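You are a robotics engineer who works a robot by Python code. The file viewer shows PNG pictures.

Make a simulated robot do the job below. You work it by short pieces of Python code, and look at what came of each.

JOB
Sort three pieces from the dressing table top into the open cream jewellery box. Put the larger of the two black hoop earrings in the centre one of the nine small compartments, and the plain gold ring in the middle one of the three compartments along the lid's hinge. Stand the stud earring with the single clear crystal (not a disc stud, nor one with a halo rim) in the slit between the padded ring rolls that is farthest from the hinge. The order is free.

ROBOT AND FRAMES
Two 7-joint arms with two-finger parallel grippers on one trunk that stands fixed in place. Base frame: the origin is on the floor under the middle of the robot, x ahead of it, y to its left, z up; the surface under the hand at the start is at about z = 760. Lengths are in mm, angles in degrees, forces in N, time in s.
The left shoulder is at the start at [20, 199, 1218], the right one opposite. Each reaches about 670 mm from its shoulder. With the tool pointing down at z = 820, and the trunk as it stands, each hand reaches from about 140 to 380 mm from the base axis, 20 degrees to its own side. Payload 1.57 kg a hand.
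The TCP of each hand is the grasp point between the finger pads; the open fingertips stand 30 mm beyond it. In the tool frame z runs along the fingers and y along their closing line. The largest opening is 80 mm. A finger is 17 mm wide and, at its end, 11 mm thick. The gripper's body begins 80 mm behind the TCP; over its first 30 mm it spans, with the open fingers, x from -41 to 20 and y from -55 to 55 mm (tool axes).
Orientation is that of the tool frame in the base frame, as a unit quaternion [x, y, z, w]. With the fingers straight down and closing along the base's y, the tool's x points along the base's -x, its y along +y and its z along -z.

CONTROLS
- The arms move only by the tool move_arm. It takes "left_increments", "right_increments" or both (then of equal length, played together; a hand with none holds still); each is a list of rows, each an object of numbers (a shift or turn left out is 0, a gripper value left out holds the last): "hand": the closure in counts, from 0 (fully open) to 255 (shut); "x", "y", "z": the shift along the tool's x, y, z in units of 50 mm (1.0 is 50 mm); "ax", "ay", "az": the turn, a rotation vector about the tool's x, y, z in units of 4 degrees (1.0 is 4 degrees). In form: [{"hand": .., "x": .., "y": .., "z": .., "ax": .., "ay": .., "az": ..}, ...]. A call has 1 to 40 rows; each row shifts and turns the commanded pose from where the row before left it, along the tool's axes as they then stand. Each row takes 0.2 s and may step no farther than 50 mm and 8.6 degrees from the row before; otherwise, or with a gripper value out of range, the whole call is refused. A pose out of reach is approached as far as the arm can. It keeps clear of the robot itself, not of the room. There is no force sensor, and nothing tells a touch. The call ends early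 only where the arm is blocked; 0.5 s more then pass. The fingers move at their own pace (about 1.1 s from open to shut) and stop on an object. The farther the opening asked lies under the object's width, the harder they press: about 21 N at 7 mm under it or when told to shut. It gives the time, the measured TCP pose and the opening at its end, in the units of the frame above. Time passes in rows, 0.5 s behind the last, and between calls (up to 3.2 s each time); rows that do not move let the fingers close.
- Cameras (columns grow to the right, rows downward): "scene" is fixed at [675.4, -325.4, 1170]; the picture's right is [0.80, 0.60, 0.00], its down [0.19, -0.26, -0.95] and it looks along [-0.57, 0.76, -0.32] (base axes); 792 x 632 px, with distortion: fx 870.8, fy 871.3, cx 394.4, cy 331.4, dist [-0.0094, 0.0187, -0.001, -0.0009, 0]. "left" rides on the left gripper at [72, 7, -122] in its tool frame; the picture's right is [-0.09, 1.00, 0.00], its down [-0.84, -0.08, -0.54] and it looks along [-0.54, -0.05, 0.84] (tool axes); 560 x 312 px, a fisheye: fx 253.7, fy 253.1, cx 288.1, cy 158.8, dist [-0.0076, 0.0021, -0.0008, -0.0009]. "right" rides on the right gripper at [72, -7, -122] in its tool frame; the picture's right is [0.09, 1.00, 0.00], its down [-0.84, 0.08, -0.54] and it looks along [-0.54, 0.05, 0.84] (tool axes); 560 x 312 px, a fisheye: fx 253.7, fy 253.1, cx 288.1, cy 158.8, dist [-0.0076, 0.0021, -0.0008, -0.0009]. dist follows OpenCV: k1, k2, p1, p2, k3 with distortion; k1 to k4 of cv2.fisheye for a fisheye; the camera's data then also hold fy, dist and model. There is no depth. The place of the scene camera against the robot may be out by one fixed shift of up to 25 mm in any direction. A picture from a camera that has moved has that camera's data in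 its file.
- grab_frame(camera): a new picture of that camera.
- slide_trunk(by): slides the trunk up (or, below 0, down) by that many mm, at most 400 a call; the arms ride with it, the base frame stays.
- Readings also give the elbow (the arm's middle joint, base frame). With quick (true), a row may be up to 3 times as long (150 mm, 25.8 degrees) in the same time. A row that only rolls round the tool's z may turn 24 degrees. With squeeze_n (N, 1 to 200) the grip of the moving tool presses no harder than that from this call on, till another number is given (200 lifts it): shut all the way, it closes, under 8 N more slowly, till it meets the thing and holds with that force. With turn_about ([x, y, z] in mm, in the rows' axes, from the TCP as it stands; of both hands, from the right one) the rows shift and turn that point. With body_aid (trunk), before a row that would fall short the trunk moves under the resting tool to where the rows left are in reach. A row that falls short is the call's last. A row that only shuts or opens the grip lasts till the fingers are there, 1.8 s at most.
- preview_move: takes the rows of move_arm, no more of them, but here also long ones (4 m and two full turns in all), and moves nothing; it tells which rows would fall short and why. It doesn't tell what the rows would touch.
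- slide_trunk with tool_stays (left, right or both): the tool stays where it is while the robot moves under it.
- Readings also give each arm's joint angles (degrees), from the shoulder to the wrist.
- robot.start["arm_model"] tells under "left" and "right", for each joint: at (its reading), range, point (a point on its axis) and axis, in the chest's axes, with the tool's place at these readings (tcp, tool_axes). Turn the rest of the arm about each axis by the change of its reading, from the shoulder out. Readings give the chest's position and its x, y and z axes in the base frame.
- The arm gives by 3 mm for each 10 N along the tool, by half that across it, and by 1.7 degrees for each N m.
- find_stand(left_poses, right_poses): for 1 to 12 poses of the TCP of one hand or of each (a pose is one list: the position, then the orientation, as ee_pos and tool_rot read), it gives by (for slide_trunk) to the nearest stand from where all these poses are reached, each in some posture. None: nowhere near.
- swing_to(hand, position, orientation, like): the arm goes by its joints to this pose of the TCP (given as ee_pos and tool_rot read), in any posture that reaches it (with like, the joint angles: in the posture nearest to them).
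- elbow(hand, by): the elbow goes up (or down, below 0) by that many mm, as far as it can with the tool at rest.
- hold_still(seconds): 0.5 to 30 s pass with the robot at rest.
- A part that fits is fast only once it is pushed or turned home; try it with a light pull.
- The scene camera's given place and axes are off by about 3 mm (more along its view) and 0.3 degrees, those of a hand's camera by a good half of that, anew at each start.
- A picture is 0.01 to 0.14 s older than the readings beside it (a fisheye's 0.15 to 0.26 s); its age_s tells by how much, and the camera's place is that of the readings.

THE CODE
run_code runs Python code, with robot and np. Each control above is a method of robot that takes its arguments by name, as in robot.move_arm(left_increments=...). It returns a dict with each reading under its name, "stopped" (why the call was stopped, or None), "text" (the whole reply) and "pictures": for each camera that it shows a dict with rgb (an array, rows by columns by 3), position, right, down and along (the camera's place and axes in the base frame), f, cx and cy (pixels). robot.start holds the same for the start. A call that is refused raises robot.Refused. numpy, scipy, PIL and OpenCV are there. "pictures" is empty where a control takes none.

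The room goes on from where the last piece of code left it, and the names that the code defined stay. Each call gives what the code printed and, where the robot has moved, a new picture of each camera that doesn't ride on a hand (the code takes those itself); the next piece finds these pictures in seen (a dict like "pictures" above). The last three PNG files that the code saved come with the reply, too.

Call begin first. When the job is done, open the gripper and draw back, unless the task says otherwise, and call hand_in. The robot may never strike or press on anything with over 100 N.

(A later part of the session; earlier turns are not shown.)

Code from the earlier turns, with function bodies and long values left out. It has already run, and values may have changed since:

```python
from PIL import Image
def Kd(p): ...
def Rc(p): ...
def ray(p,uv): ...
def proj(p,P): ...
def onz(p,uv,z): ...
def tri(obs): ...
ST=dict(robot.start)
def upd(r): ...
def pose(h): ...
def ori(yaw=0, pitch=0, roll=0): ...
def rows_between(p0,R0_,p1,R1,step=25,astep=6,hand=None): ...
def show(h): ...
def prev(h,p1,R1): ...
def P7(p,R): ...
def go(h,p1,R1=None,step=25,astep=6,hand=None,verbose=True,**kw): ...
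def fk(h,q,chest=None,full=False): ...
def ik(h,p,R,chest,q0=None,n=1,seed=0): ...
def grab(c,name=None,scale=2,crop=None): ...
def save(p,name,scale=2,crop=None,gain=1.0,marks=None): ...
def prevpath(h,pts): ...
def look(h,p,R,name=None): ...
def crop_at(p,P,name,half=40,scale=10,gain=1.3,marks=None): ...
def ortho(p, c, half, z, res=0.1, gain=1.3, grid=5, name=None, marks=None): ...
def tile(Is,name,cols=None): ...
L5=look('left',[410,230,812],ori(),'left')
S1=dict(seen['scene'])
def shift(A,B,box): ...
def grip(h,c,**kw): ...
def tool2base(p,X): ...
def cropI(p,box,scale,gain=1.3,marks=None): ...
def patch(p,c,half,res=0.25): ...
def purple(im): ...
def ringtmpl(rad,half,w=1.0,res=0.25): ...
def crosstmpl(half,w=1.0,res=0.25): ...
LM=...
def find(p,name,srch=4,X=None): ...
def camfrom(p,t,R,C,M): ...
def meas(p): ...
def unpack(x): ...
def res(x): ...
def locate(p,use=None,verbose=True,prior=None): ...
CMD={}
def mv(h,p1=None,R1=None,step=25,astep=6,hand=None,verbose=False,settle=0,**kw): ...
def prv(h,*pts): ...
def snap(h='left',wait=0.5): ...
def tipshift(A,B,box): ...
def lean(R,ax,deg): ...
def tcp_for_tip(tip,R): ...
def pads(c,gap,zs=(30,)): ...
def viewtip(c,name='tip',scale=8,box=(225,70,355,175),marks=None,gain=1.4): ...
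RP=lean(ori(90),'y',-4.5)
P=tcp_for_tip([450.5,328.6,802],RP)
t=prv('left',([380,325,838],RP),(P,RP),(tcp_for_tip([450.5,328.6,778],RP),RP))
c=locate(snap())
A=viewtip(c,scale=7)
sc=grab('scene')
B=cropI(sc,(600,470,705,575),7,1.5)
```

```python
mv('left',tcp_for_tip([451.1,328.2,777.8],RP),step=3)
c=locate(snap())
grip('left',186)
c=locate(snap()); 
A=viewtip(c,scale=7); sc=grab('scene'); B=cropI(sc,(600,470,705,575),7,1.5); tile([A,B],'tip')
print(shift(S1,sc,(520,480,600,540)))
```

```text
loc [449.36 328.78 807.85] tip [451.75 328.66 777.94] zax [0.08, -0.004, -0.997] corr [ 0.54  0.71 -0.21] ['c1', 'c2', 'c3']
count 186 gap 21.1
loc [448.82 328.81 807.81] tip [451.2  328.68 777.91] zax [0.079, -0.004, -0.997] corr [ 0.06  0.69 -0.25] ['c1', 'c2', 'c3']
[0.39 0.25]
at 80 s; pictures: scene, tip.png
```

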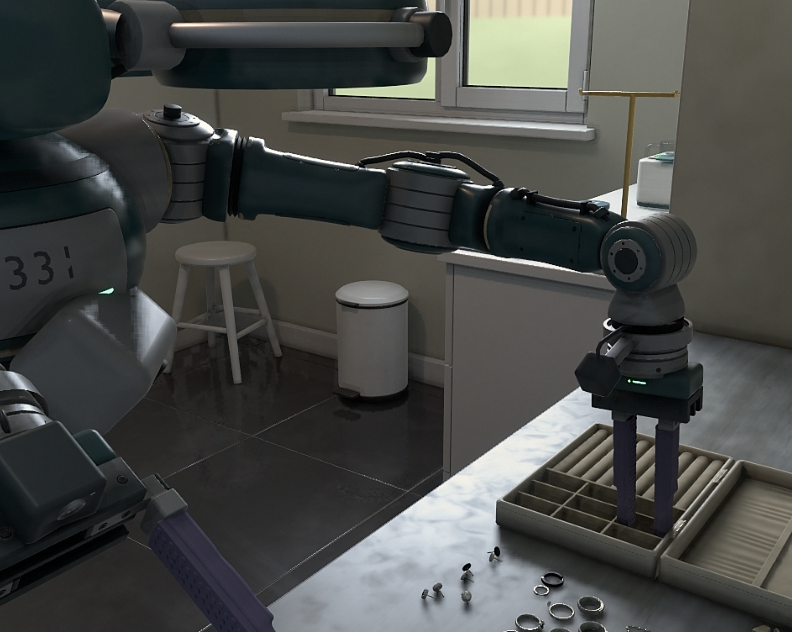

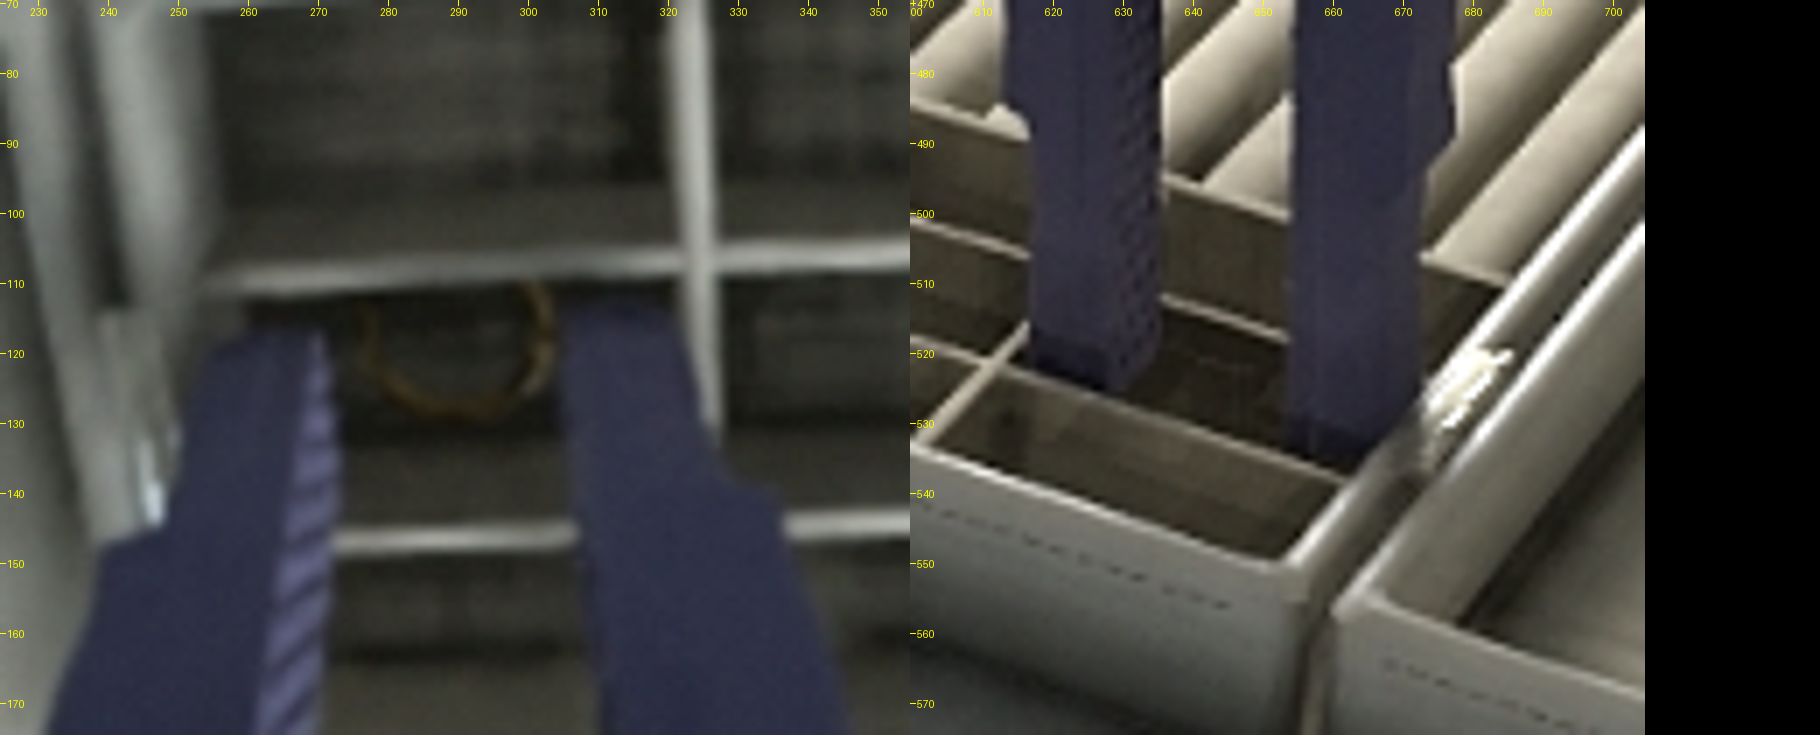

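```python
grip('left',205)
mv('left',tcp_for_tip([450.5,328.2,790],RP),step=4)
mv('left',tcp_for_tip([448,328.2,812],RP),step=10)
mv('left',[412,240,835],ori(70),step=20,hand=165)
c=locate(snap(),use=['hoop','hoop2'])
L5c=locate(L5,use=['hoop','hoop2'])
tile([ortho(cc,(418,232),40,761,res=0.12,grid=10) for cc in (L5c,c)],'o')
save(c,'left')
```

```text
count 205 gap 19.9
loc [410.05 241.91 836.56] tip [410.03 241.83 806.56] zax [-0.0, -0.003, -1.0] corr [ 0.23 -0.34 -0.05] ['hoop']
loc [410.21 230.67 814.25] tip [410.35 230.61 784.25] zax [0.005, -0.002, -1.0] corr [0.19 0.19 0.05] ['hoop', 'hoop2']
at 85 s; pictures: scene, o.png, left.png
```

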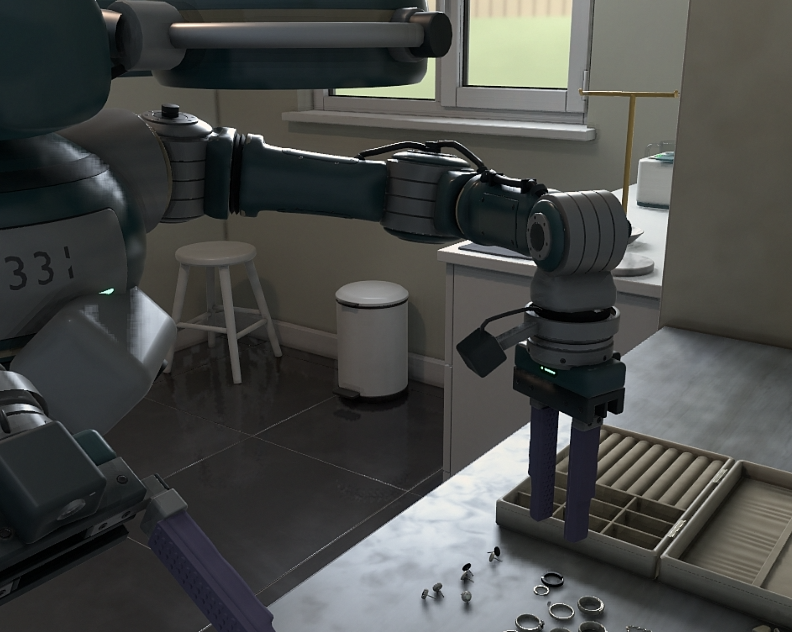

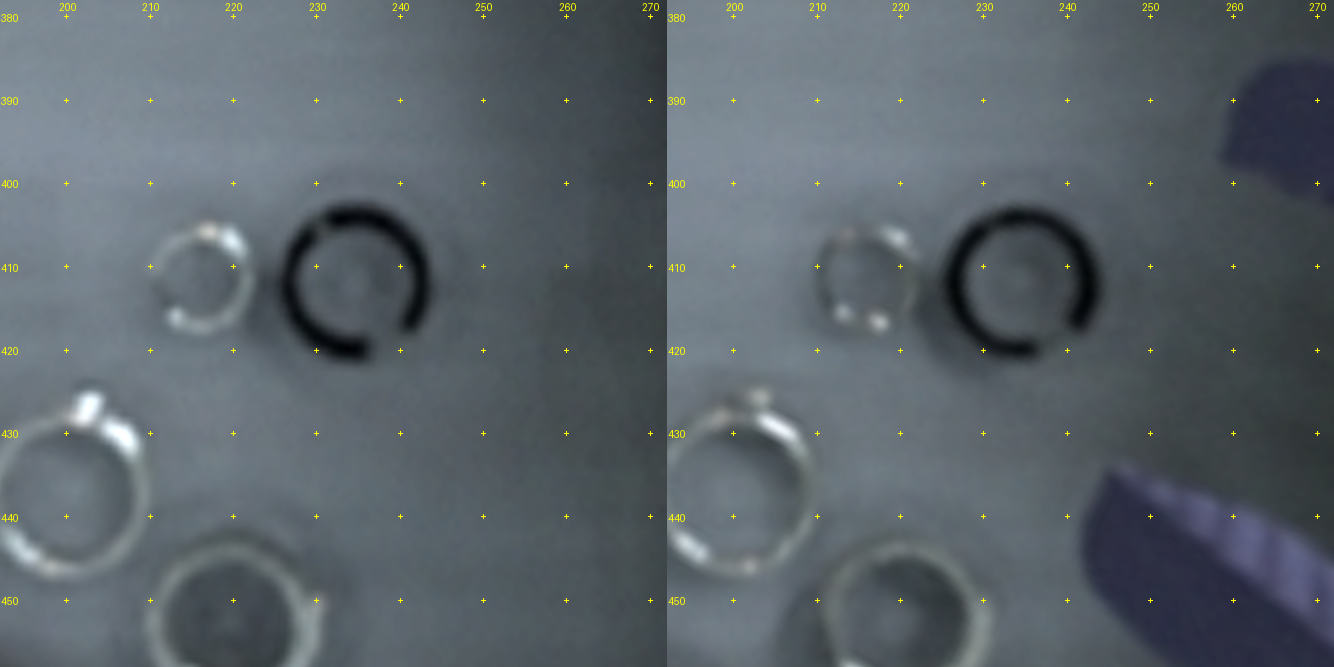

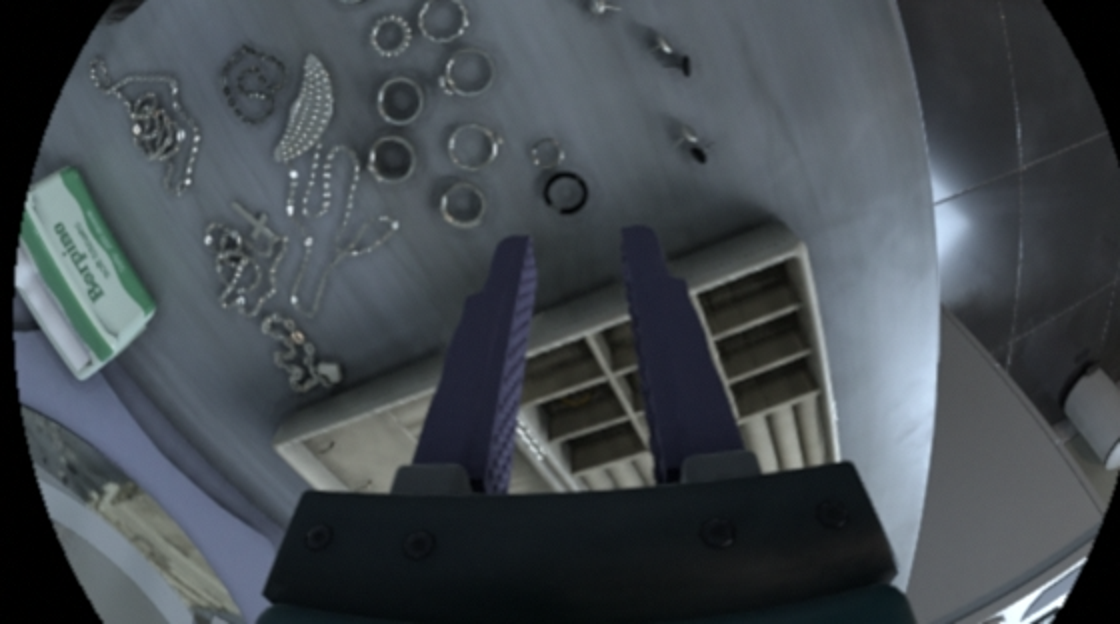

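```python
print('box shift',shift(S1,grab('scene'),(640,510,700,580)))
RH=ori(75)
mv('left',[412.6,233.6,802],RH,step=10,hand=170)
c=locate(snap(),use=['hoop','hoop2']); print(ST['left_finger_gap'])
e=LM['hoop'][0][:2]-(c['tcp'][0]+c['tcp'][1].apply([0,0,30]))[:2]; print(e)
A=viewtip(c,scale=5)
if np.linalg.norm(e)<3:
    mv('left',np.r_[CMD['left'][0][:2]+e,790.3],step=4)
    c=locate(snap(),use=['hoop','hoop2']); B=viewtip(c,scale=5); tile([A,B],'tip')
```

```text
box shift [0.55 0.24]
loc [412.45 234.01 802.18] tip [412.33 233.96 772.18] zax [-0.004, -0.002, -1.0] corr [-0.65 -0.59 -0.26] ['hoop']
27.1
[-0.1  0.6]
loc [412.49 234.41 791.72] tip [412.35 234.36 761.72] zax [-0.005, -0.001, -1.0] corr [ 0.23 -0.07  0.  ] ['hoop']
at 89 s; pictures: scene, tip.png
```

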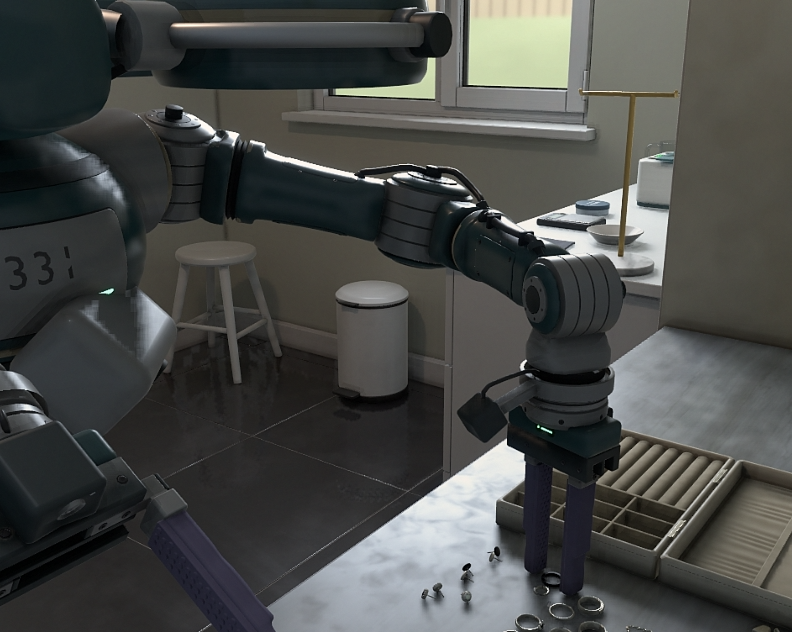

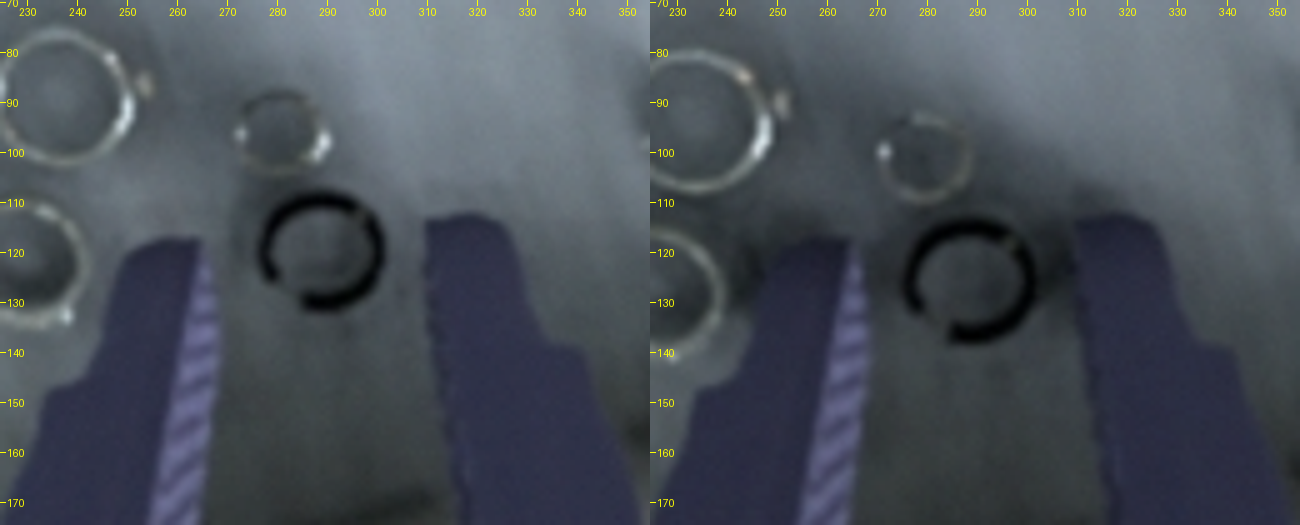

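```python
P=CMD['left'][0].copy(); P[2]=789.0
mv('left',P); c=locate(snap(),use=['hoop','hoop2']); print(find(c,'hoop')); A=viewtip(c,scale=4)
grip('left',255,squeeze_n=8); B=viewtip(snap(),scale=4)
P[2]=800; mv('left',P,step=3); show('left'); C_=viewtip(snap(),scale=4)
tile([A,B,C_],'tip')
```

```text
loc [412.47 234.57 789.6 ] tip [412.38 234.54 759.6 ] zax [-0.003, -0.001, -1.0] corr [ 0.01 -0.36 -0.14] ['hoop']
(array([288.53, 126.87]), array([412.22, 234.57, 760.59]), 0.8152124285697937)
count 255 gap 17.7
left pos [413.  235.3 802. ] z [-0. -0. -1.] y [-0.96  0.26  0.  ] gap 17.7 q [75.2, 40.5, -78.6, 74.6, 78.9, -88.7, 108.1] elb [215.8, 332.9, 1022.7] chest 1067.3 t 93.5 stop None
at 94 s; pictures: scene, tip.png
```

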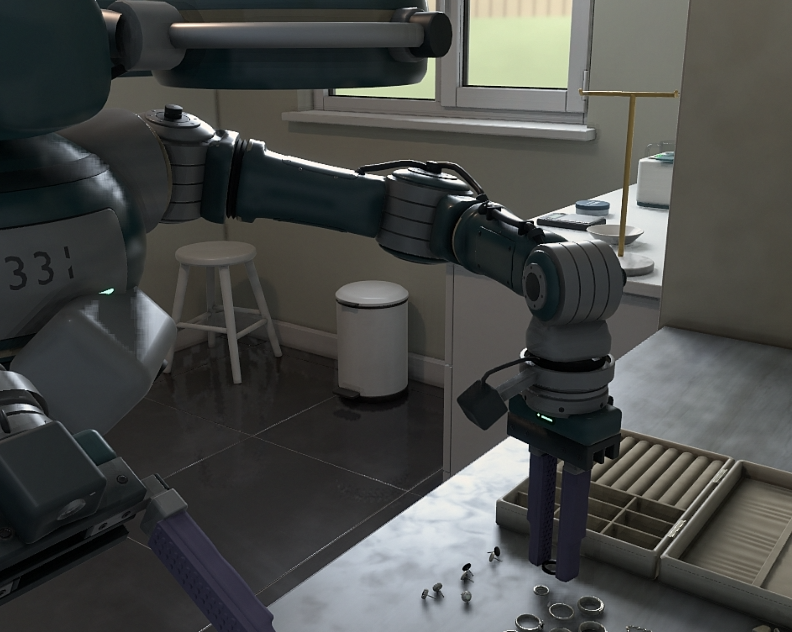

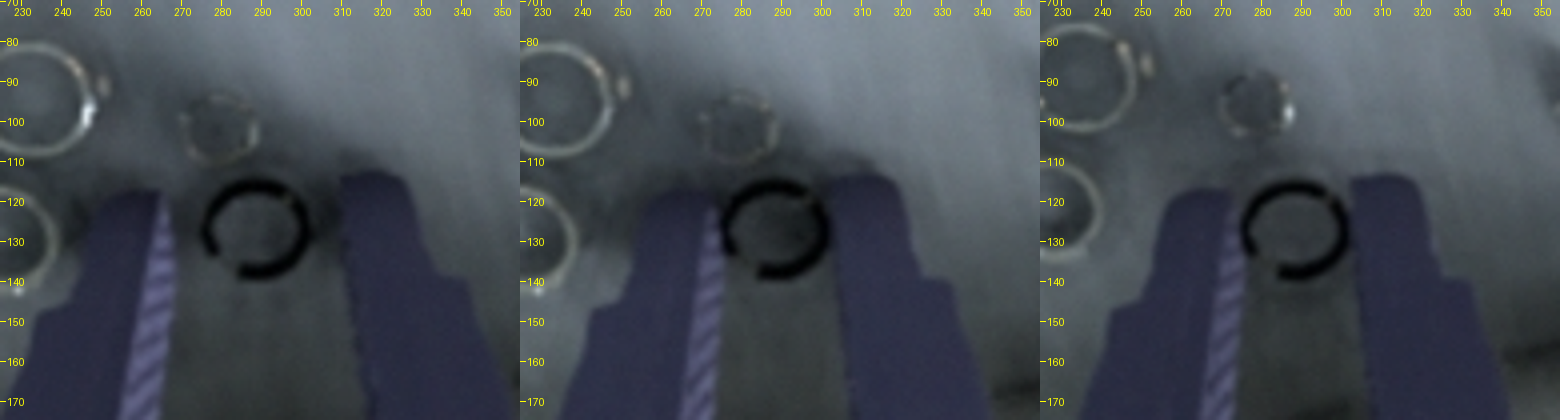

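```python
hoop=LM.pop('hoop')
P[2]=835; mv('left',P,step=10)
RC=ori(90)
mv('left',[403.8,327.8,832],RC,step=15)
mv('left',[403.8,327.8,816],RC,step=6)
c=locate(snap()); 
A=viewtip(c,scale=7); sc=grab('scene'); B=cropI(sc,(555,455,660,560),7,1.5); tile([A,B],'tip')
```

```text
loc [402.68 328.94 816.79] tip [402.76 328.78 786.79] zax [0.003, -0.005, -1.0] corr [-0.89  0.82 -0.74] ['c1', 'c3']
at 98 s; pictures: scene, tip.png
```

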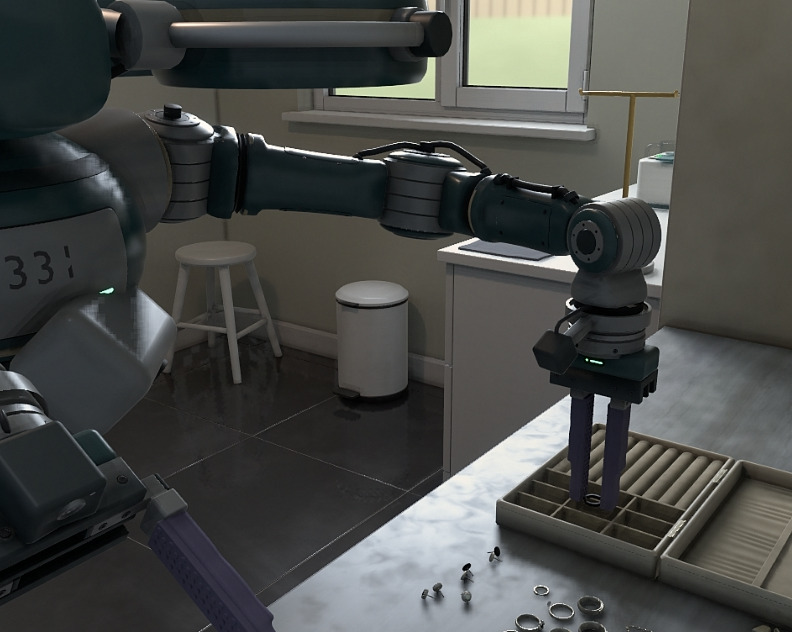

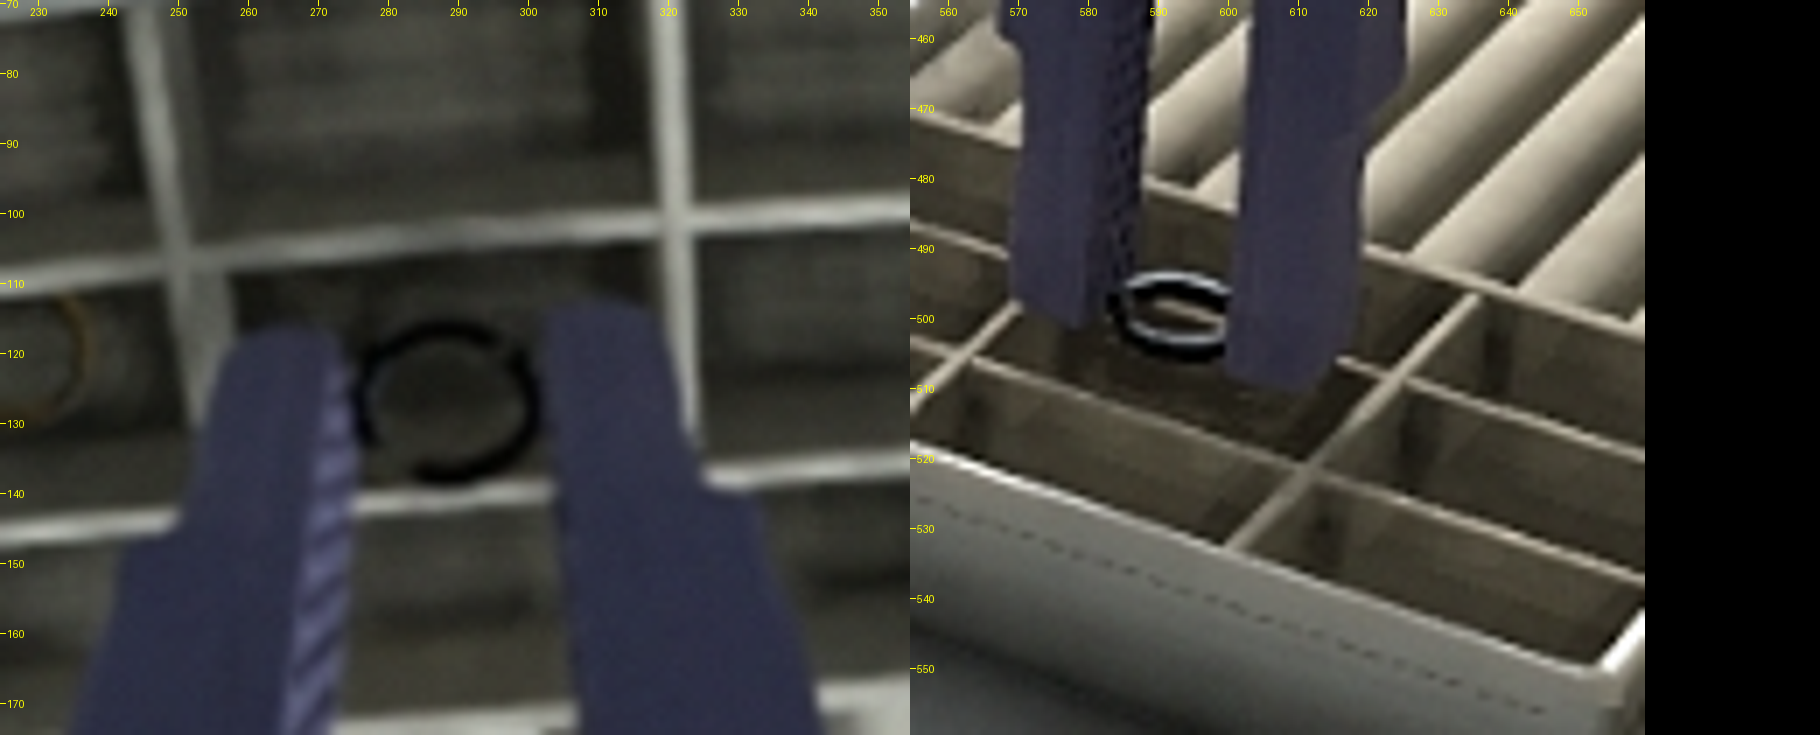

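```python
S3=grab('scene')
mv('left',[404.1,327.6,809],RC,step=3)
c=locate(snap()); tip=c['tcp'][0]+c['tcp'][1].apply([0,0,30]); ex=403.3-tip[0]
mv('left',[404.1+0.7*ex,327.6,803.5],RC,step=2)
c=locate(snap())
A=viewtip(c,scale=7); sc=grab('scene'); B=cropI(sc,(555,455,660,560),7,1.5); tile([A,B],'tip')
print('box shift',shift(S3,sc,(640,510,700,580)))
```

```text
loc [403.85 328.9  809.71] tip [403.91 328.76 779.71] zax [0.002, -0.005, -1.0] corr [-0.2   0.64 -0.17] ['c1', 'c3']
loc [403.33 329.75 804.11] tip [403.41 329.63 774.11] zax [0.003, -0.004, -1.0] corr [-1.01  1.18 -0.55] ['c1', 'c3']
box shift [-0.01  0.02]
at 101 s; pictures: scene, tip.png
```

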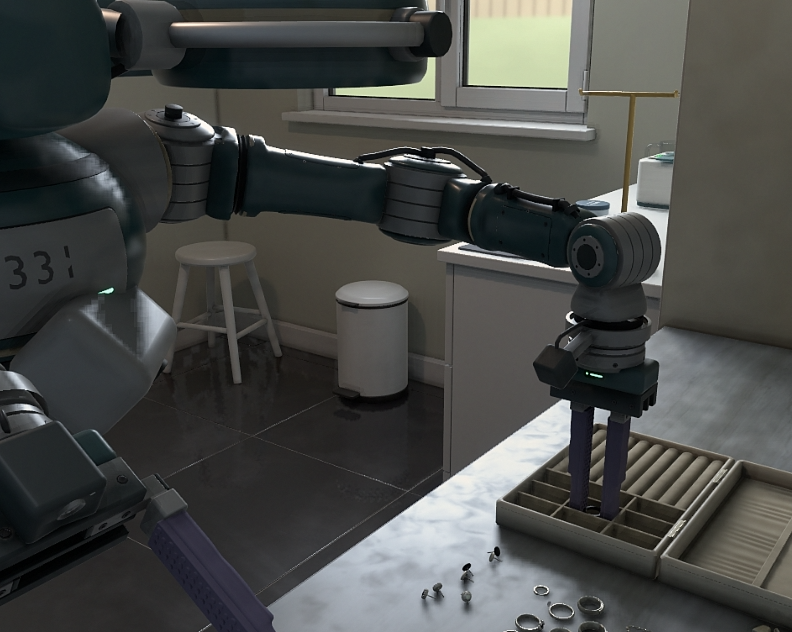

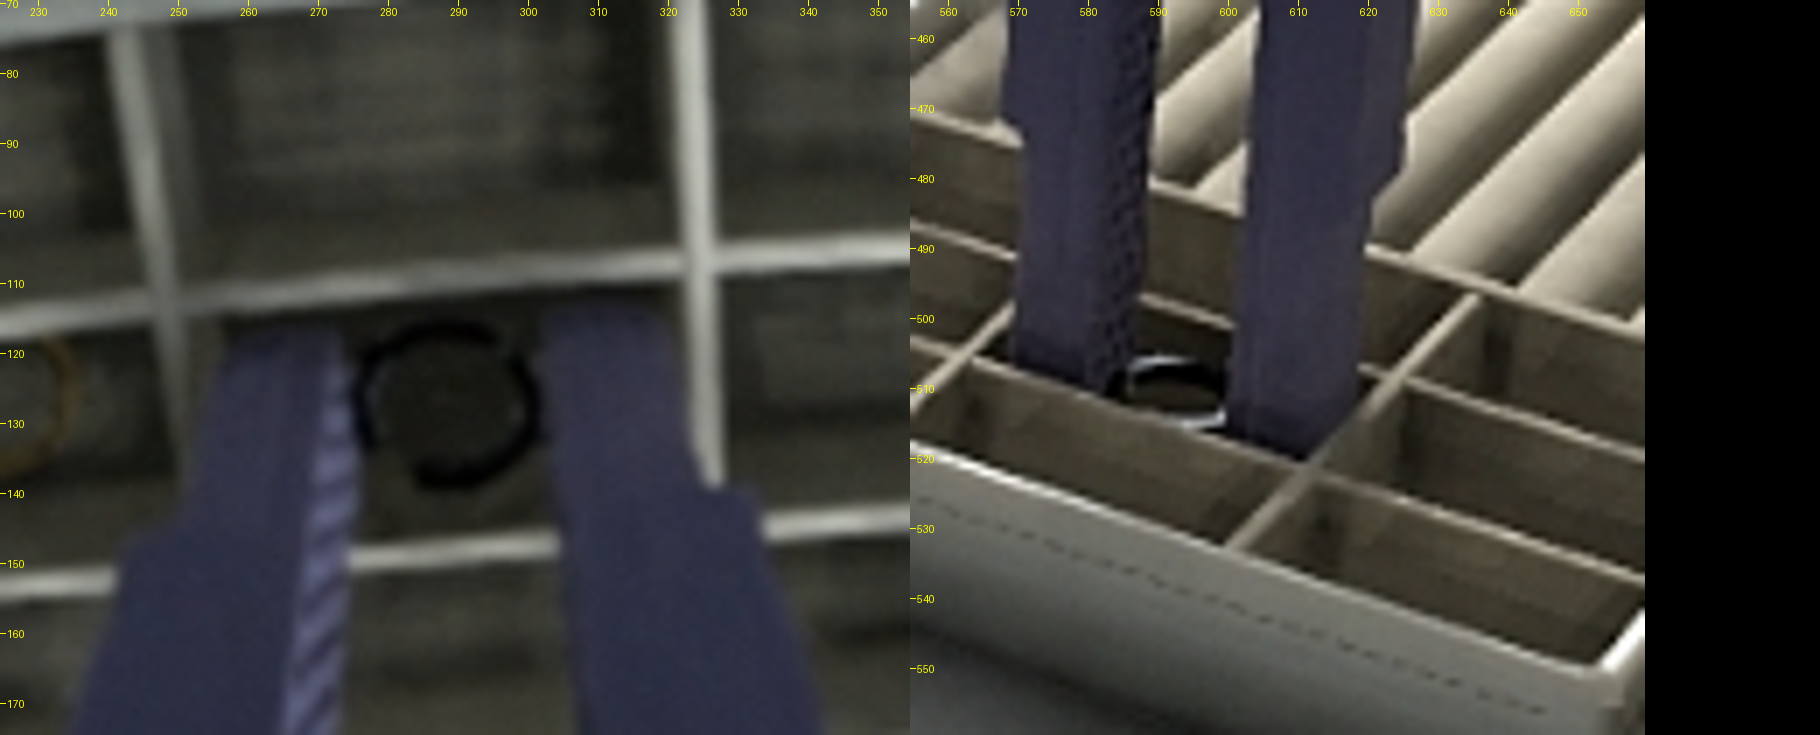

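```python
P=CMD['left'][0].copy(); P[2]-=3; P[1]-=0.5
mv('left',P,RC,step=2); c=locate(snap())
grip('left',191)
c=locate(snap()); print(ST['left_finger_gap'])
A=viewtip(c,scale=7); sc=grab('scene'); B=cropI(sc,(555,455,660,560),7,1.5); tile([A,B],'tip')
print('box shift',shift(S3,sc,(640,510,700,580)))
```

```text
loc [402.45 329.03 800.96] tip [402.53 328.89 770.96] zax [0.003, -0.005, -1.0] corr [-0.34  1.17 -1.49] ['c1', 'c3']
count 191 gap 19.5
loc [403.58 329.08 801.42] tip [403.72 328.96 771.42] zax [0.005, -0.004, -1.0] corr [ 0.84  0.9  -1.09] ['c1', 'c3']
19.5
box shift [-1.24 -0.35]
at 105 s; pictures: scene, tip.png
```

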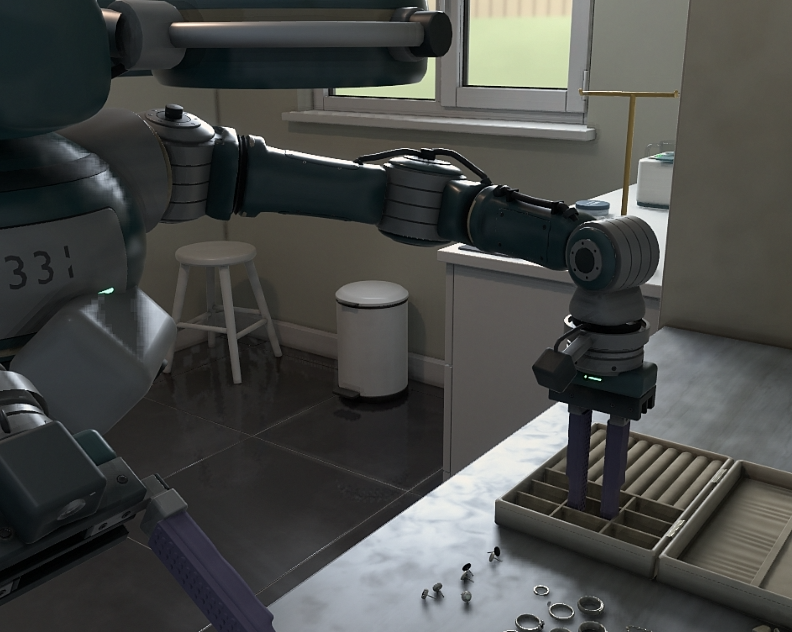

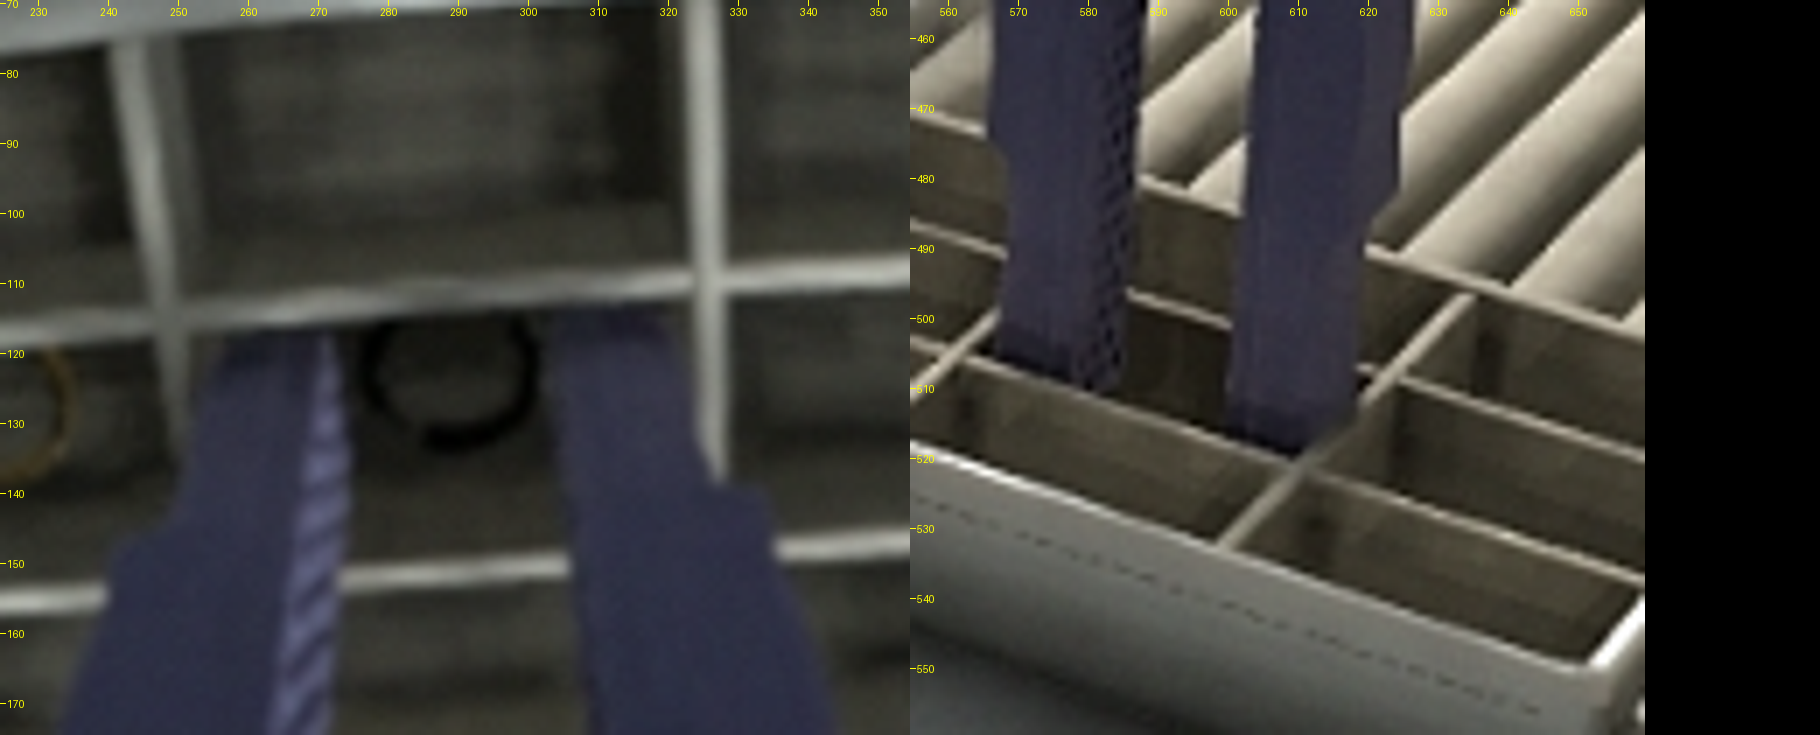

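```python
grip('left',215); upd(robot.hold_still(seconds=1.0)); print(ST['left_finger_gap'])
P=CMD['left'][0].copy(); P[2]=815
if ST['left_finger_gap']<18:
    mv('left',P,step=3); P[2]=835; mv('left',P,step=10)
    print('box shift',shift(S3,grab('scene'),(640,510,700,580)))
    W=[]
    for P,R in [([380,370,835],ori(0)),([370,420,835],ori(0)),([300,410,835],ori(0)),([350,400,835],ori(90))]:
        t=prv('left',(P,R))
        if 'every' not in t: print(P,t); continue
        mv('left',P,R,hand=120); W.append(snap())
    tile([Image.fromarray(p['rgb']).resize((840,468),Image.BICUBIC) for p in W],'v',2)
```

```text
count 215 gap 13.1
13.1
box shift [-1.25 -0.32]
at 120 s; pictures: scene, v.png
```

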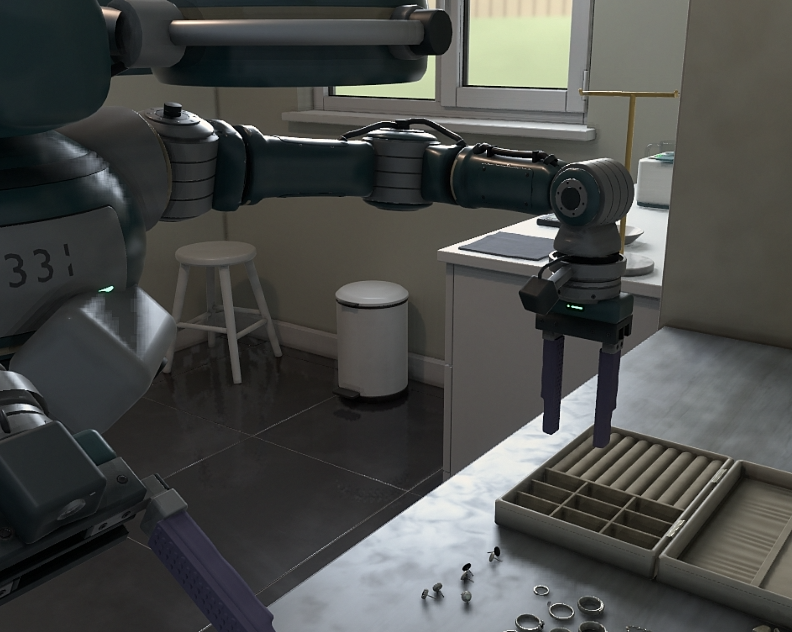

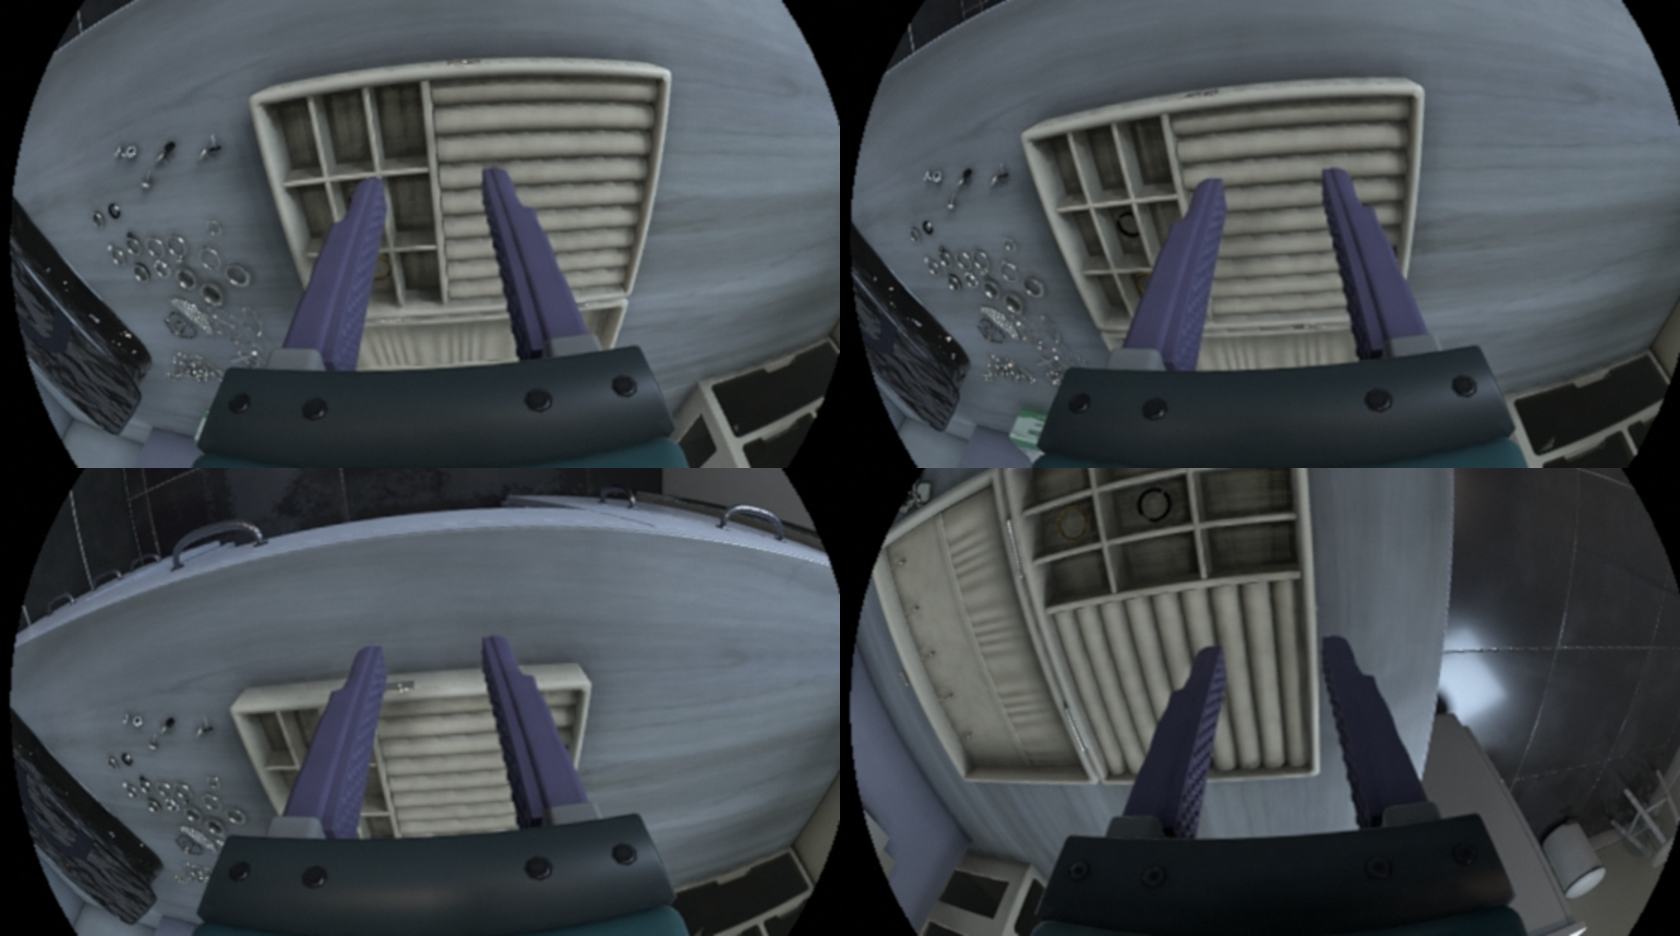

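```python
for n in ('c1','c2','c3','c4'): LM[n][0]=LM[n][0]+np.array([-0.65,0,0])
WC=[locate(p,use=['c1','c2','c3','c4']) for p in W]
tile([ortho(cc,(360,425),(40,80),776,res=0.2,grid=10) for cc in WC],'o',2)
import matplotlib; matplotlib.use('Agg')
```

```text
loc [379.35 370.63 836.29] tip [379.27 370.48 806.29] zax [-0.003, -0.005, -1.0] corr [ 0.35  0.22 -0.3 ] ['c1', 'c4']
loc [368.95 420.94 836.39] tip [368.84 420.76 806.39] zax [-0.004, -0.006, -1.0] corr [-0.76  0.7  -0.03] ['c1', 'c2', 'c3']
loc [298.17 411.57 836.28] tip [298.07 411.38 806.28] zax [-0.003, -0.006, -1.0] corr [0. 0. 0.] []
loc [349.64 401.79 836.42] tip [349.65 401.83 806.42] zax [0.0, 0.001, -1.0] corr [-0.26  0.64 -0.75] ['c2', 'c4']
Traceback (most recent call last):
  File "code37", line 5, in <module>
    import matplotlib; matplotlib.use('Agg')
    ^^^^^^^^^^^^^^^^^
ModuleNotFoundError: No module named 'matplotlib'
at 120 s; pictures: o.png
```

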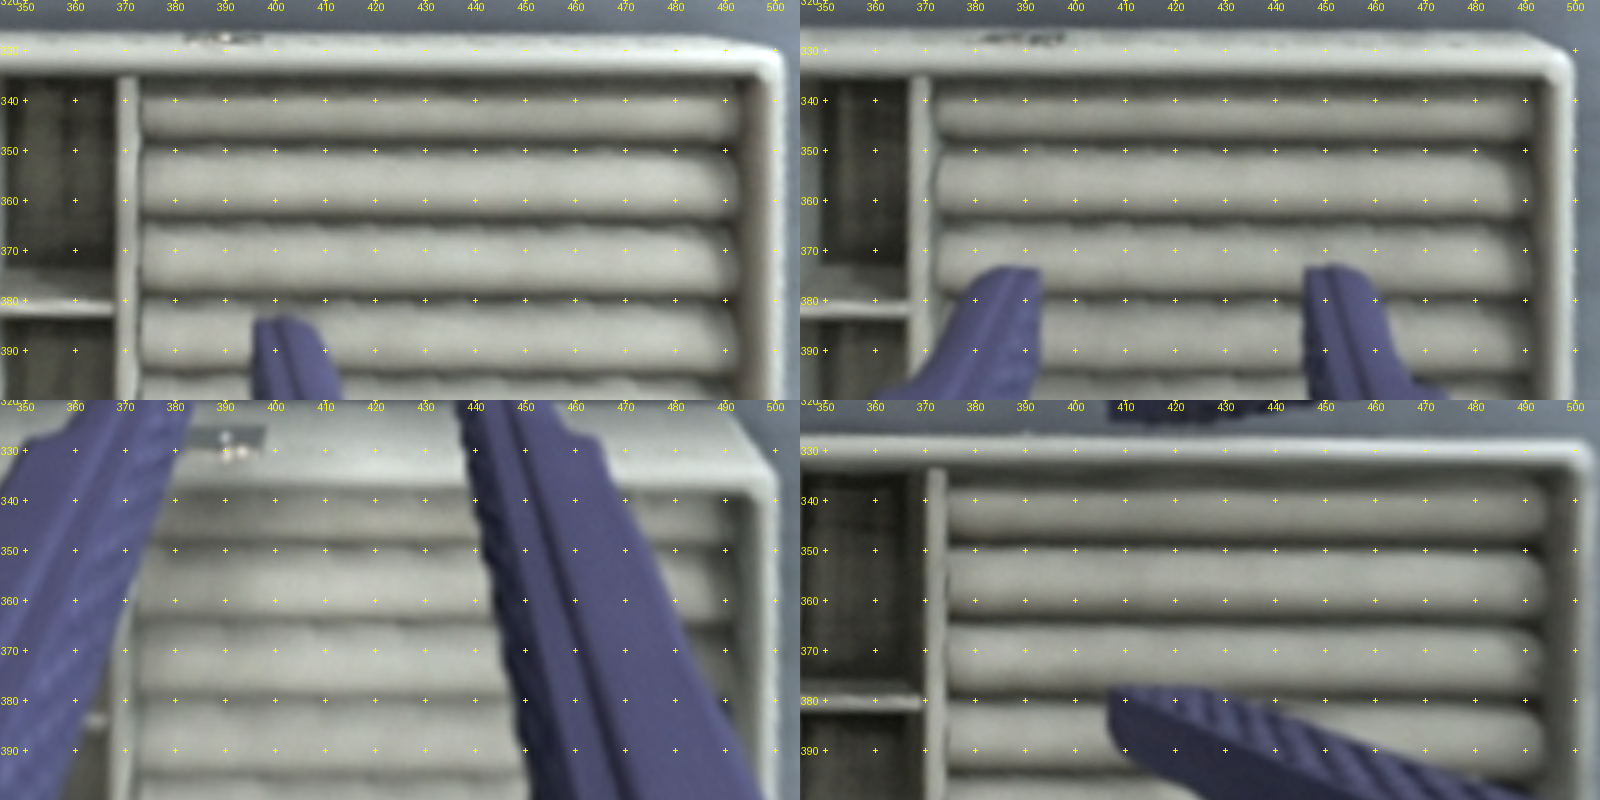

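```python
ST0=np.array([370.5,170.5,763.5])
X=[]
mv('left',[370,300,840],ori(80))
for P,R in [([392,215,812],ori(75,42))]:
    t=prv('left',([385,215,840],ori(75,20)),(P,R)); print(t)
    if 'every' in t:
        mv('left',[385,215,840],ori(75,20)); mv('left',P,R,step=10,verbose=True)
        c=locate(snap(),use=['hoop2','c1','c2','c3','c4']); X.append(c); print(c['position'])
        save(c,'left'); u,v=proj(c,ST0); cropI(c,(u-45,max(v-25,0),u+45,v+35),14,1.4).save('lc.png')
```

```text
every row is in reach
left pos [392.2 216.5 814.5] z [ 0.17  0.65 -0.74] y [-0.97  0.26 -0.  ] gap 42.1 q [81.2, 22.0, -101.4, 86.8, 56.5, -108.4, 140.9] elb [247.2, 265.4, 1031.3] chest 1071.6 t 124.5 stop None
loc [392.18 215.5  814.36] tip [397.32 234.9  792.05] zax [0.172, 0.646, -0.743] corr [0. 0. 0.] []
[351.04  85.97 856.84]
at 125 s; pictures: scene, left.png, lc.png
```

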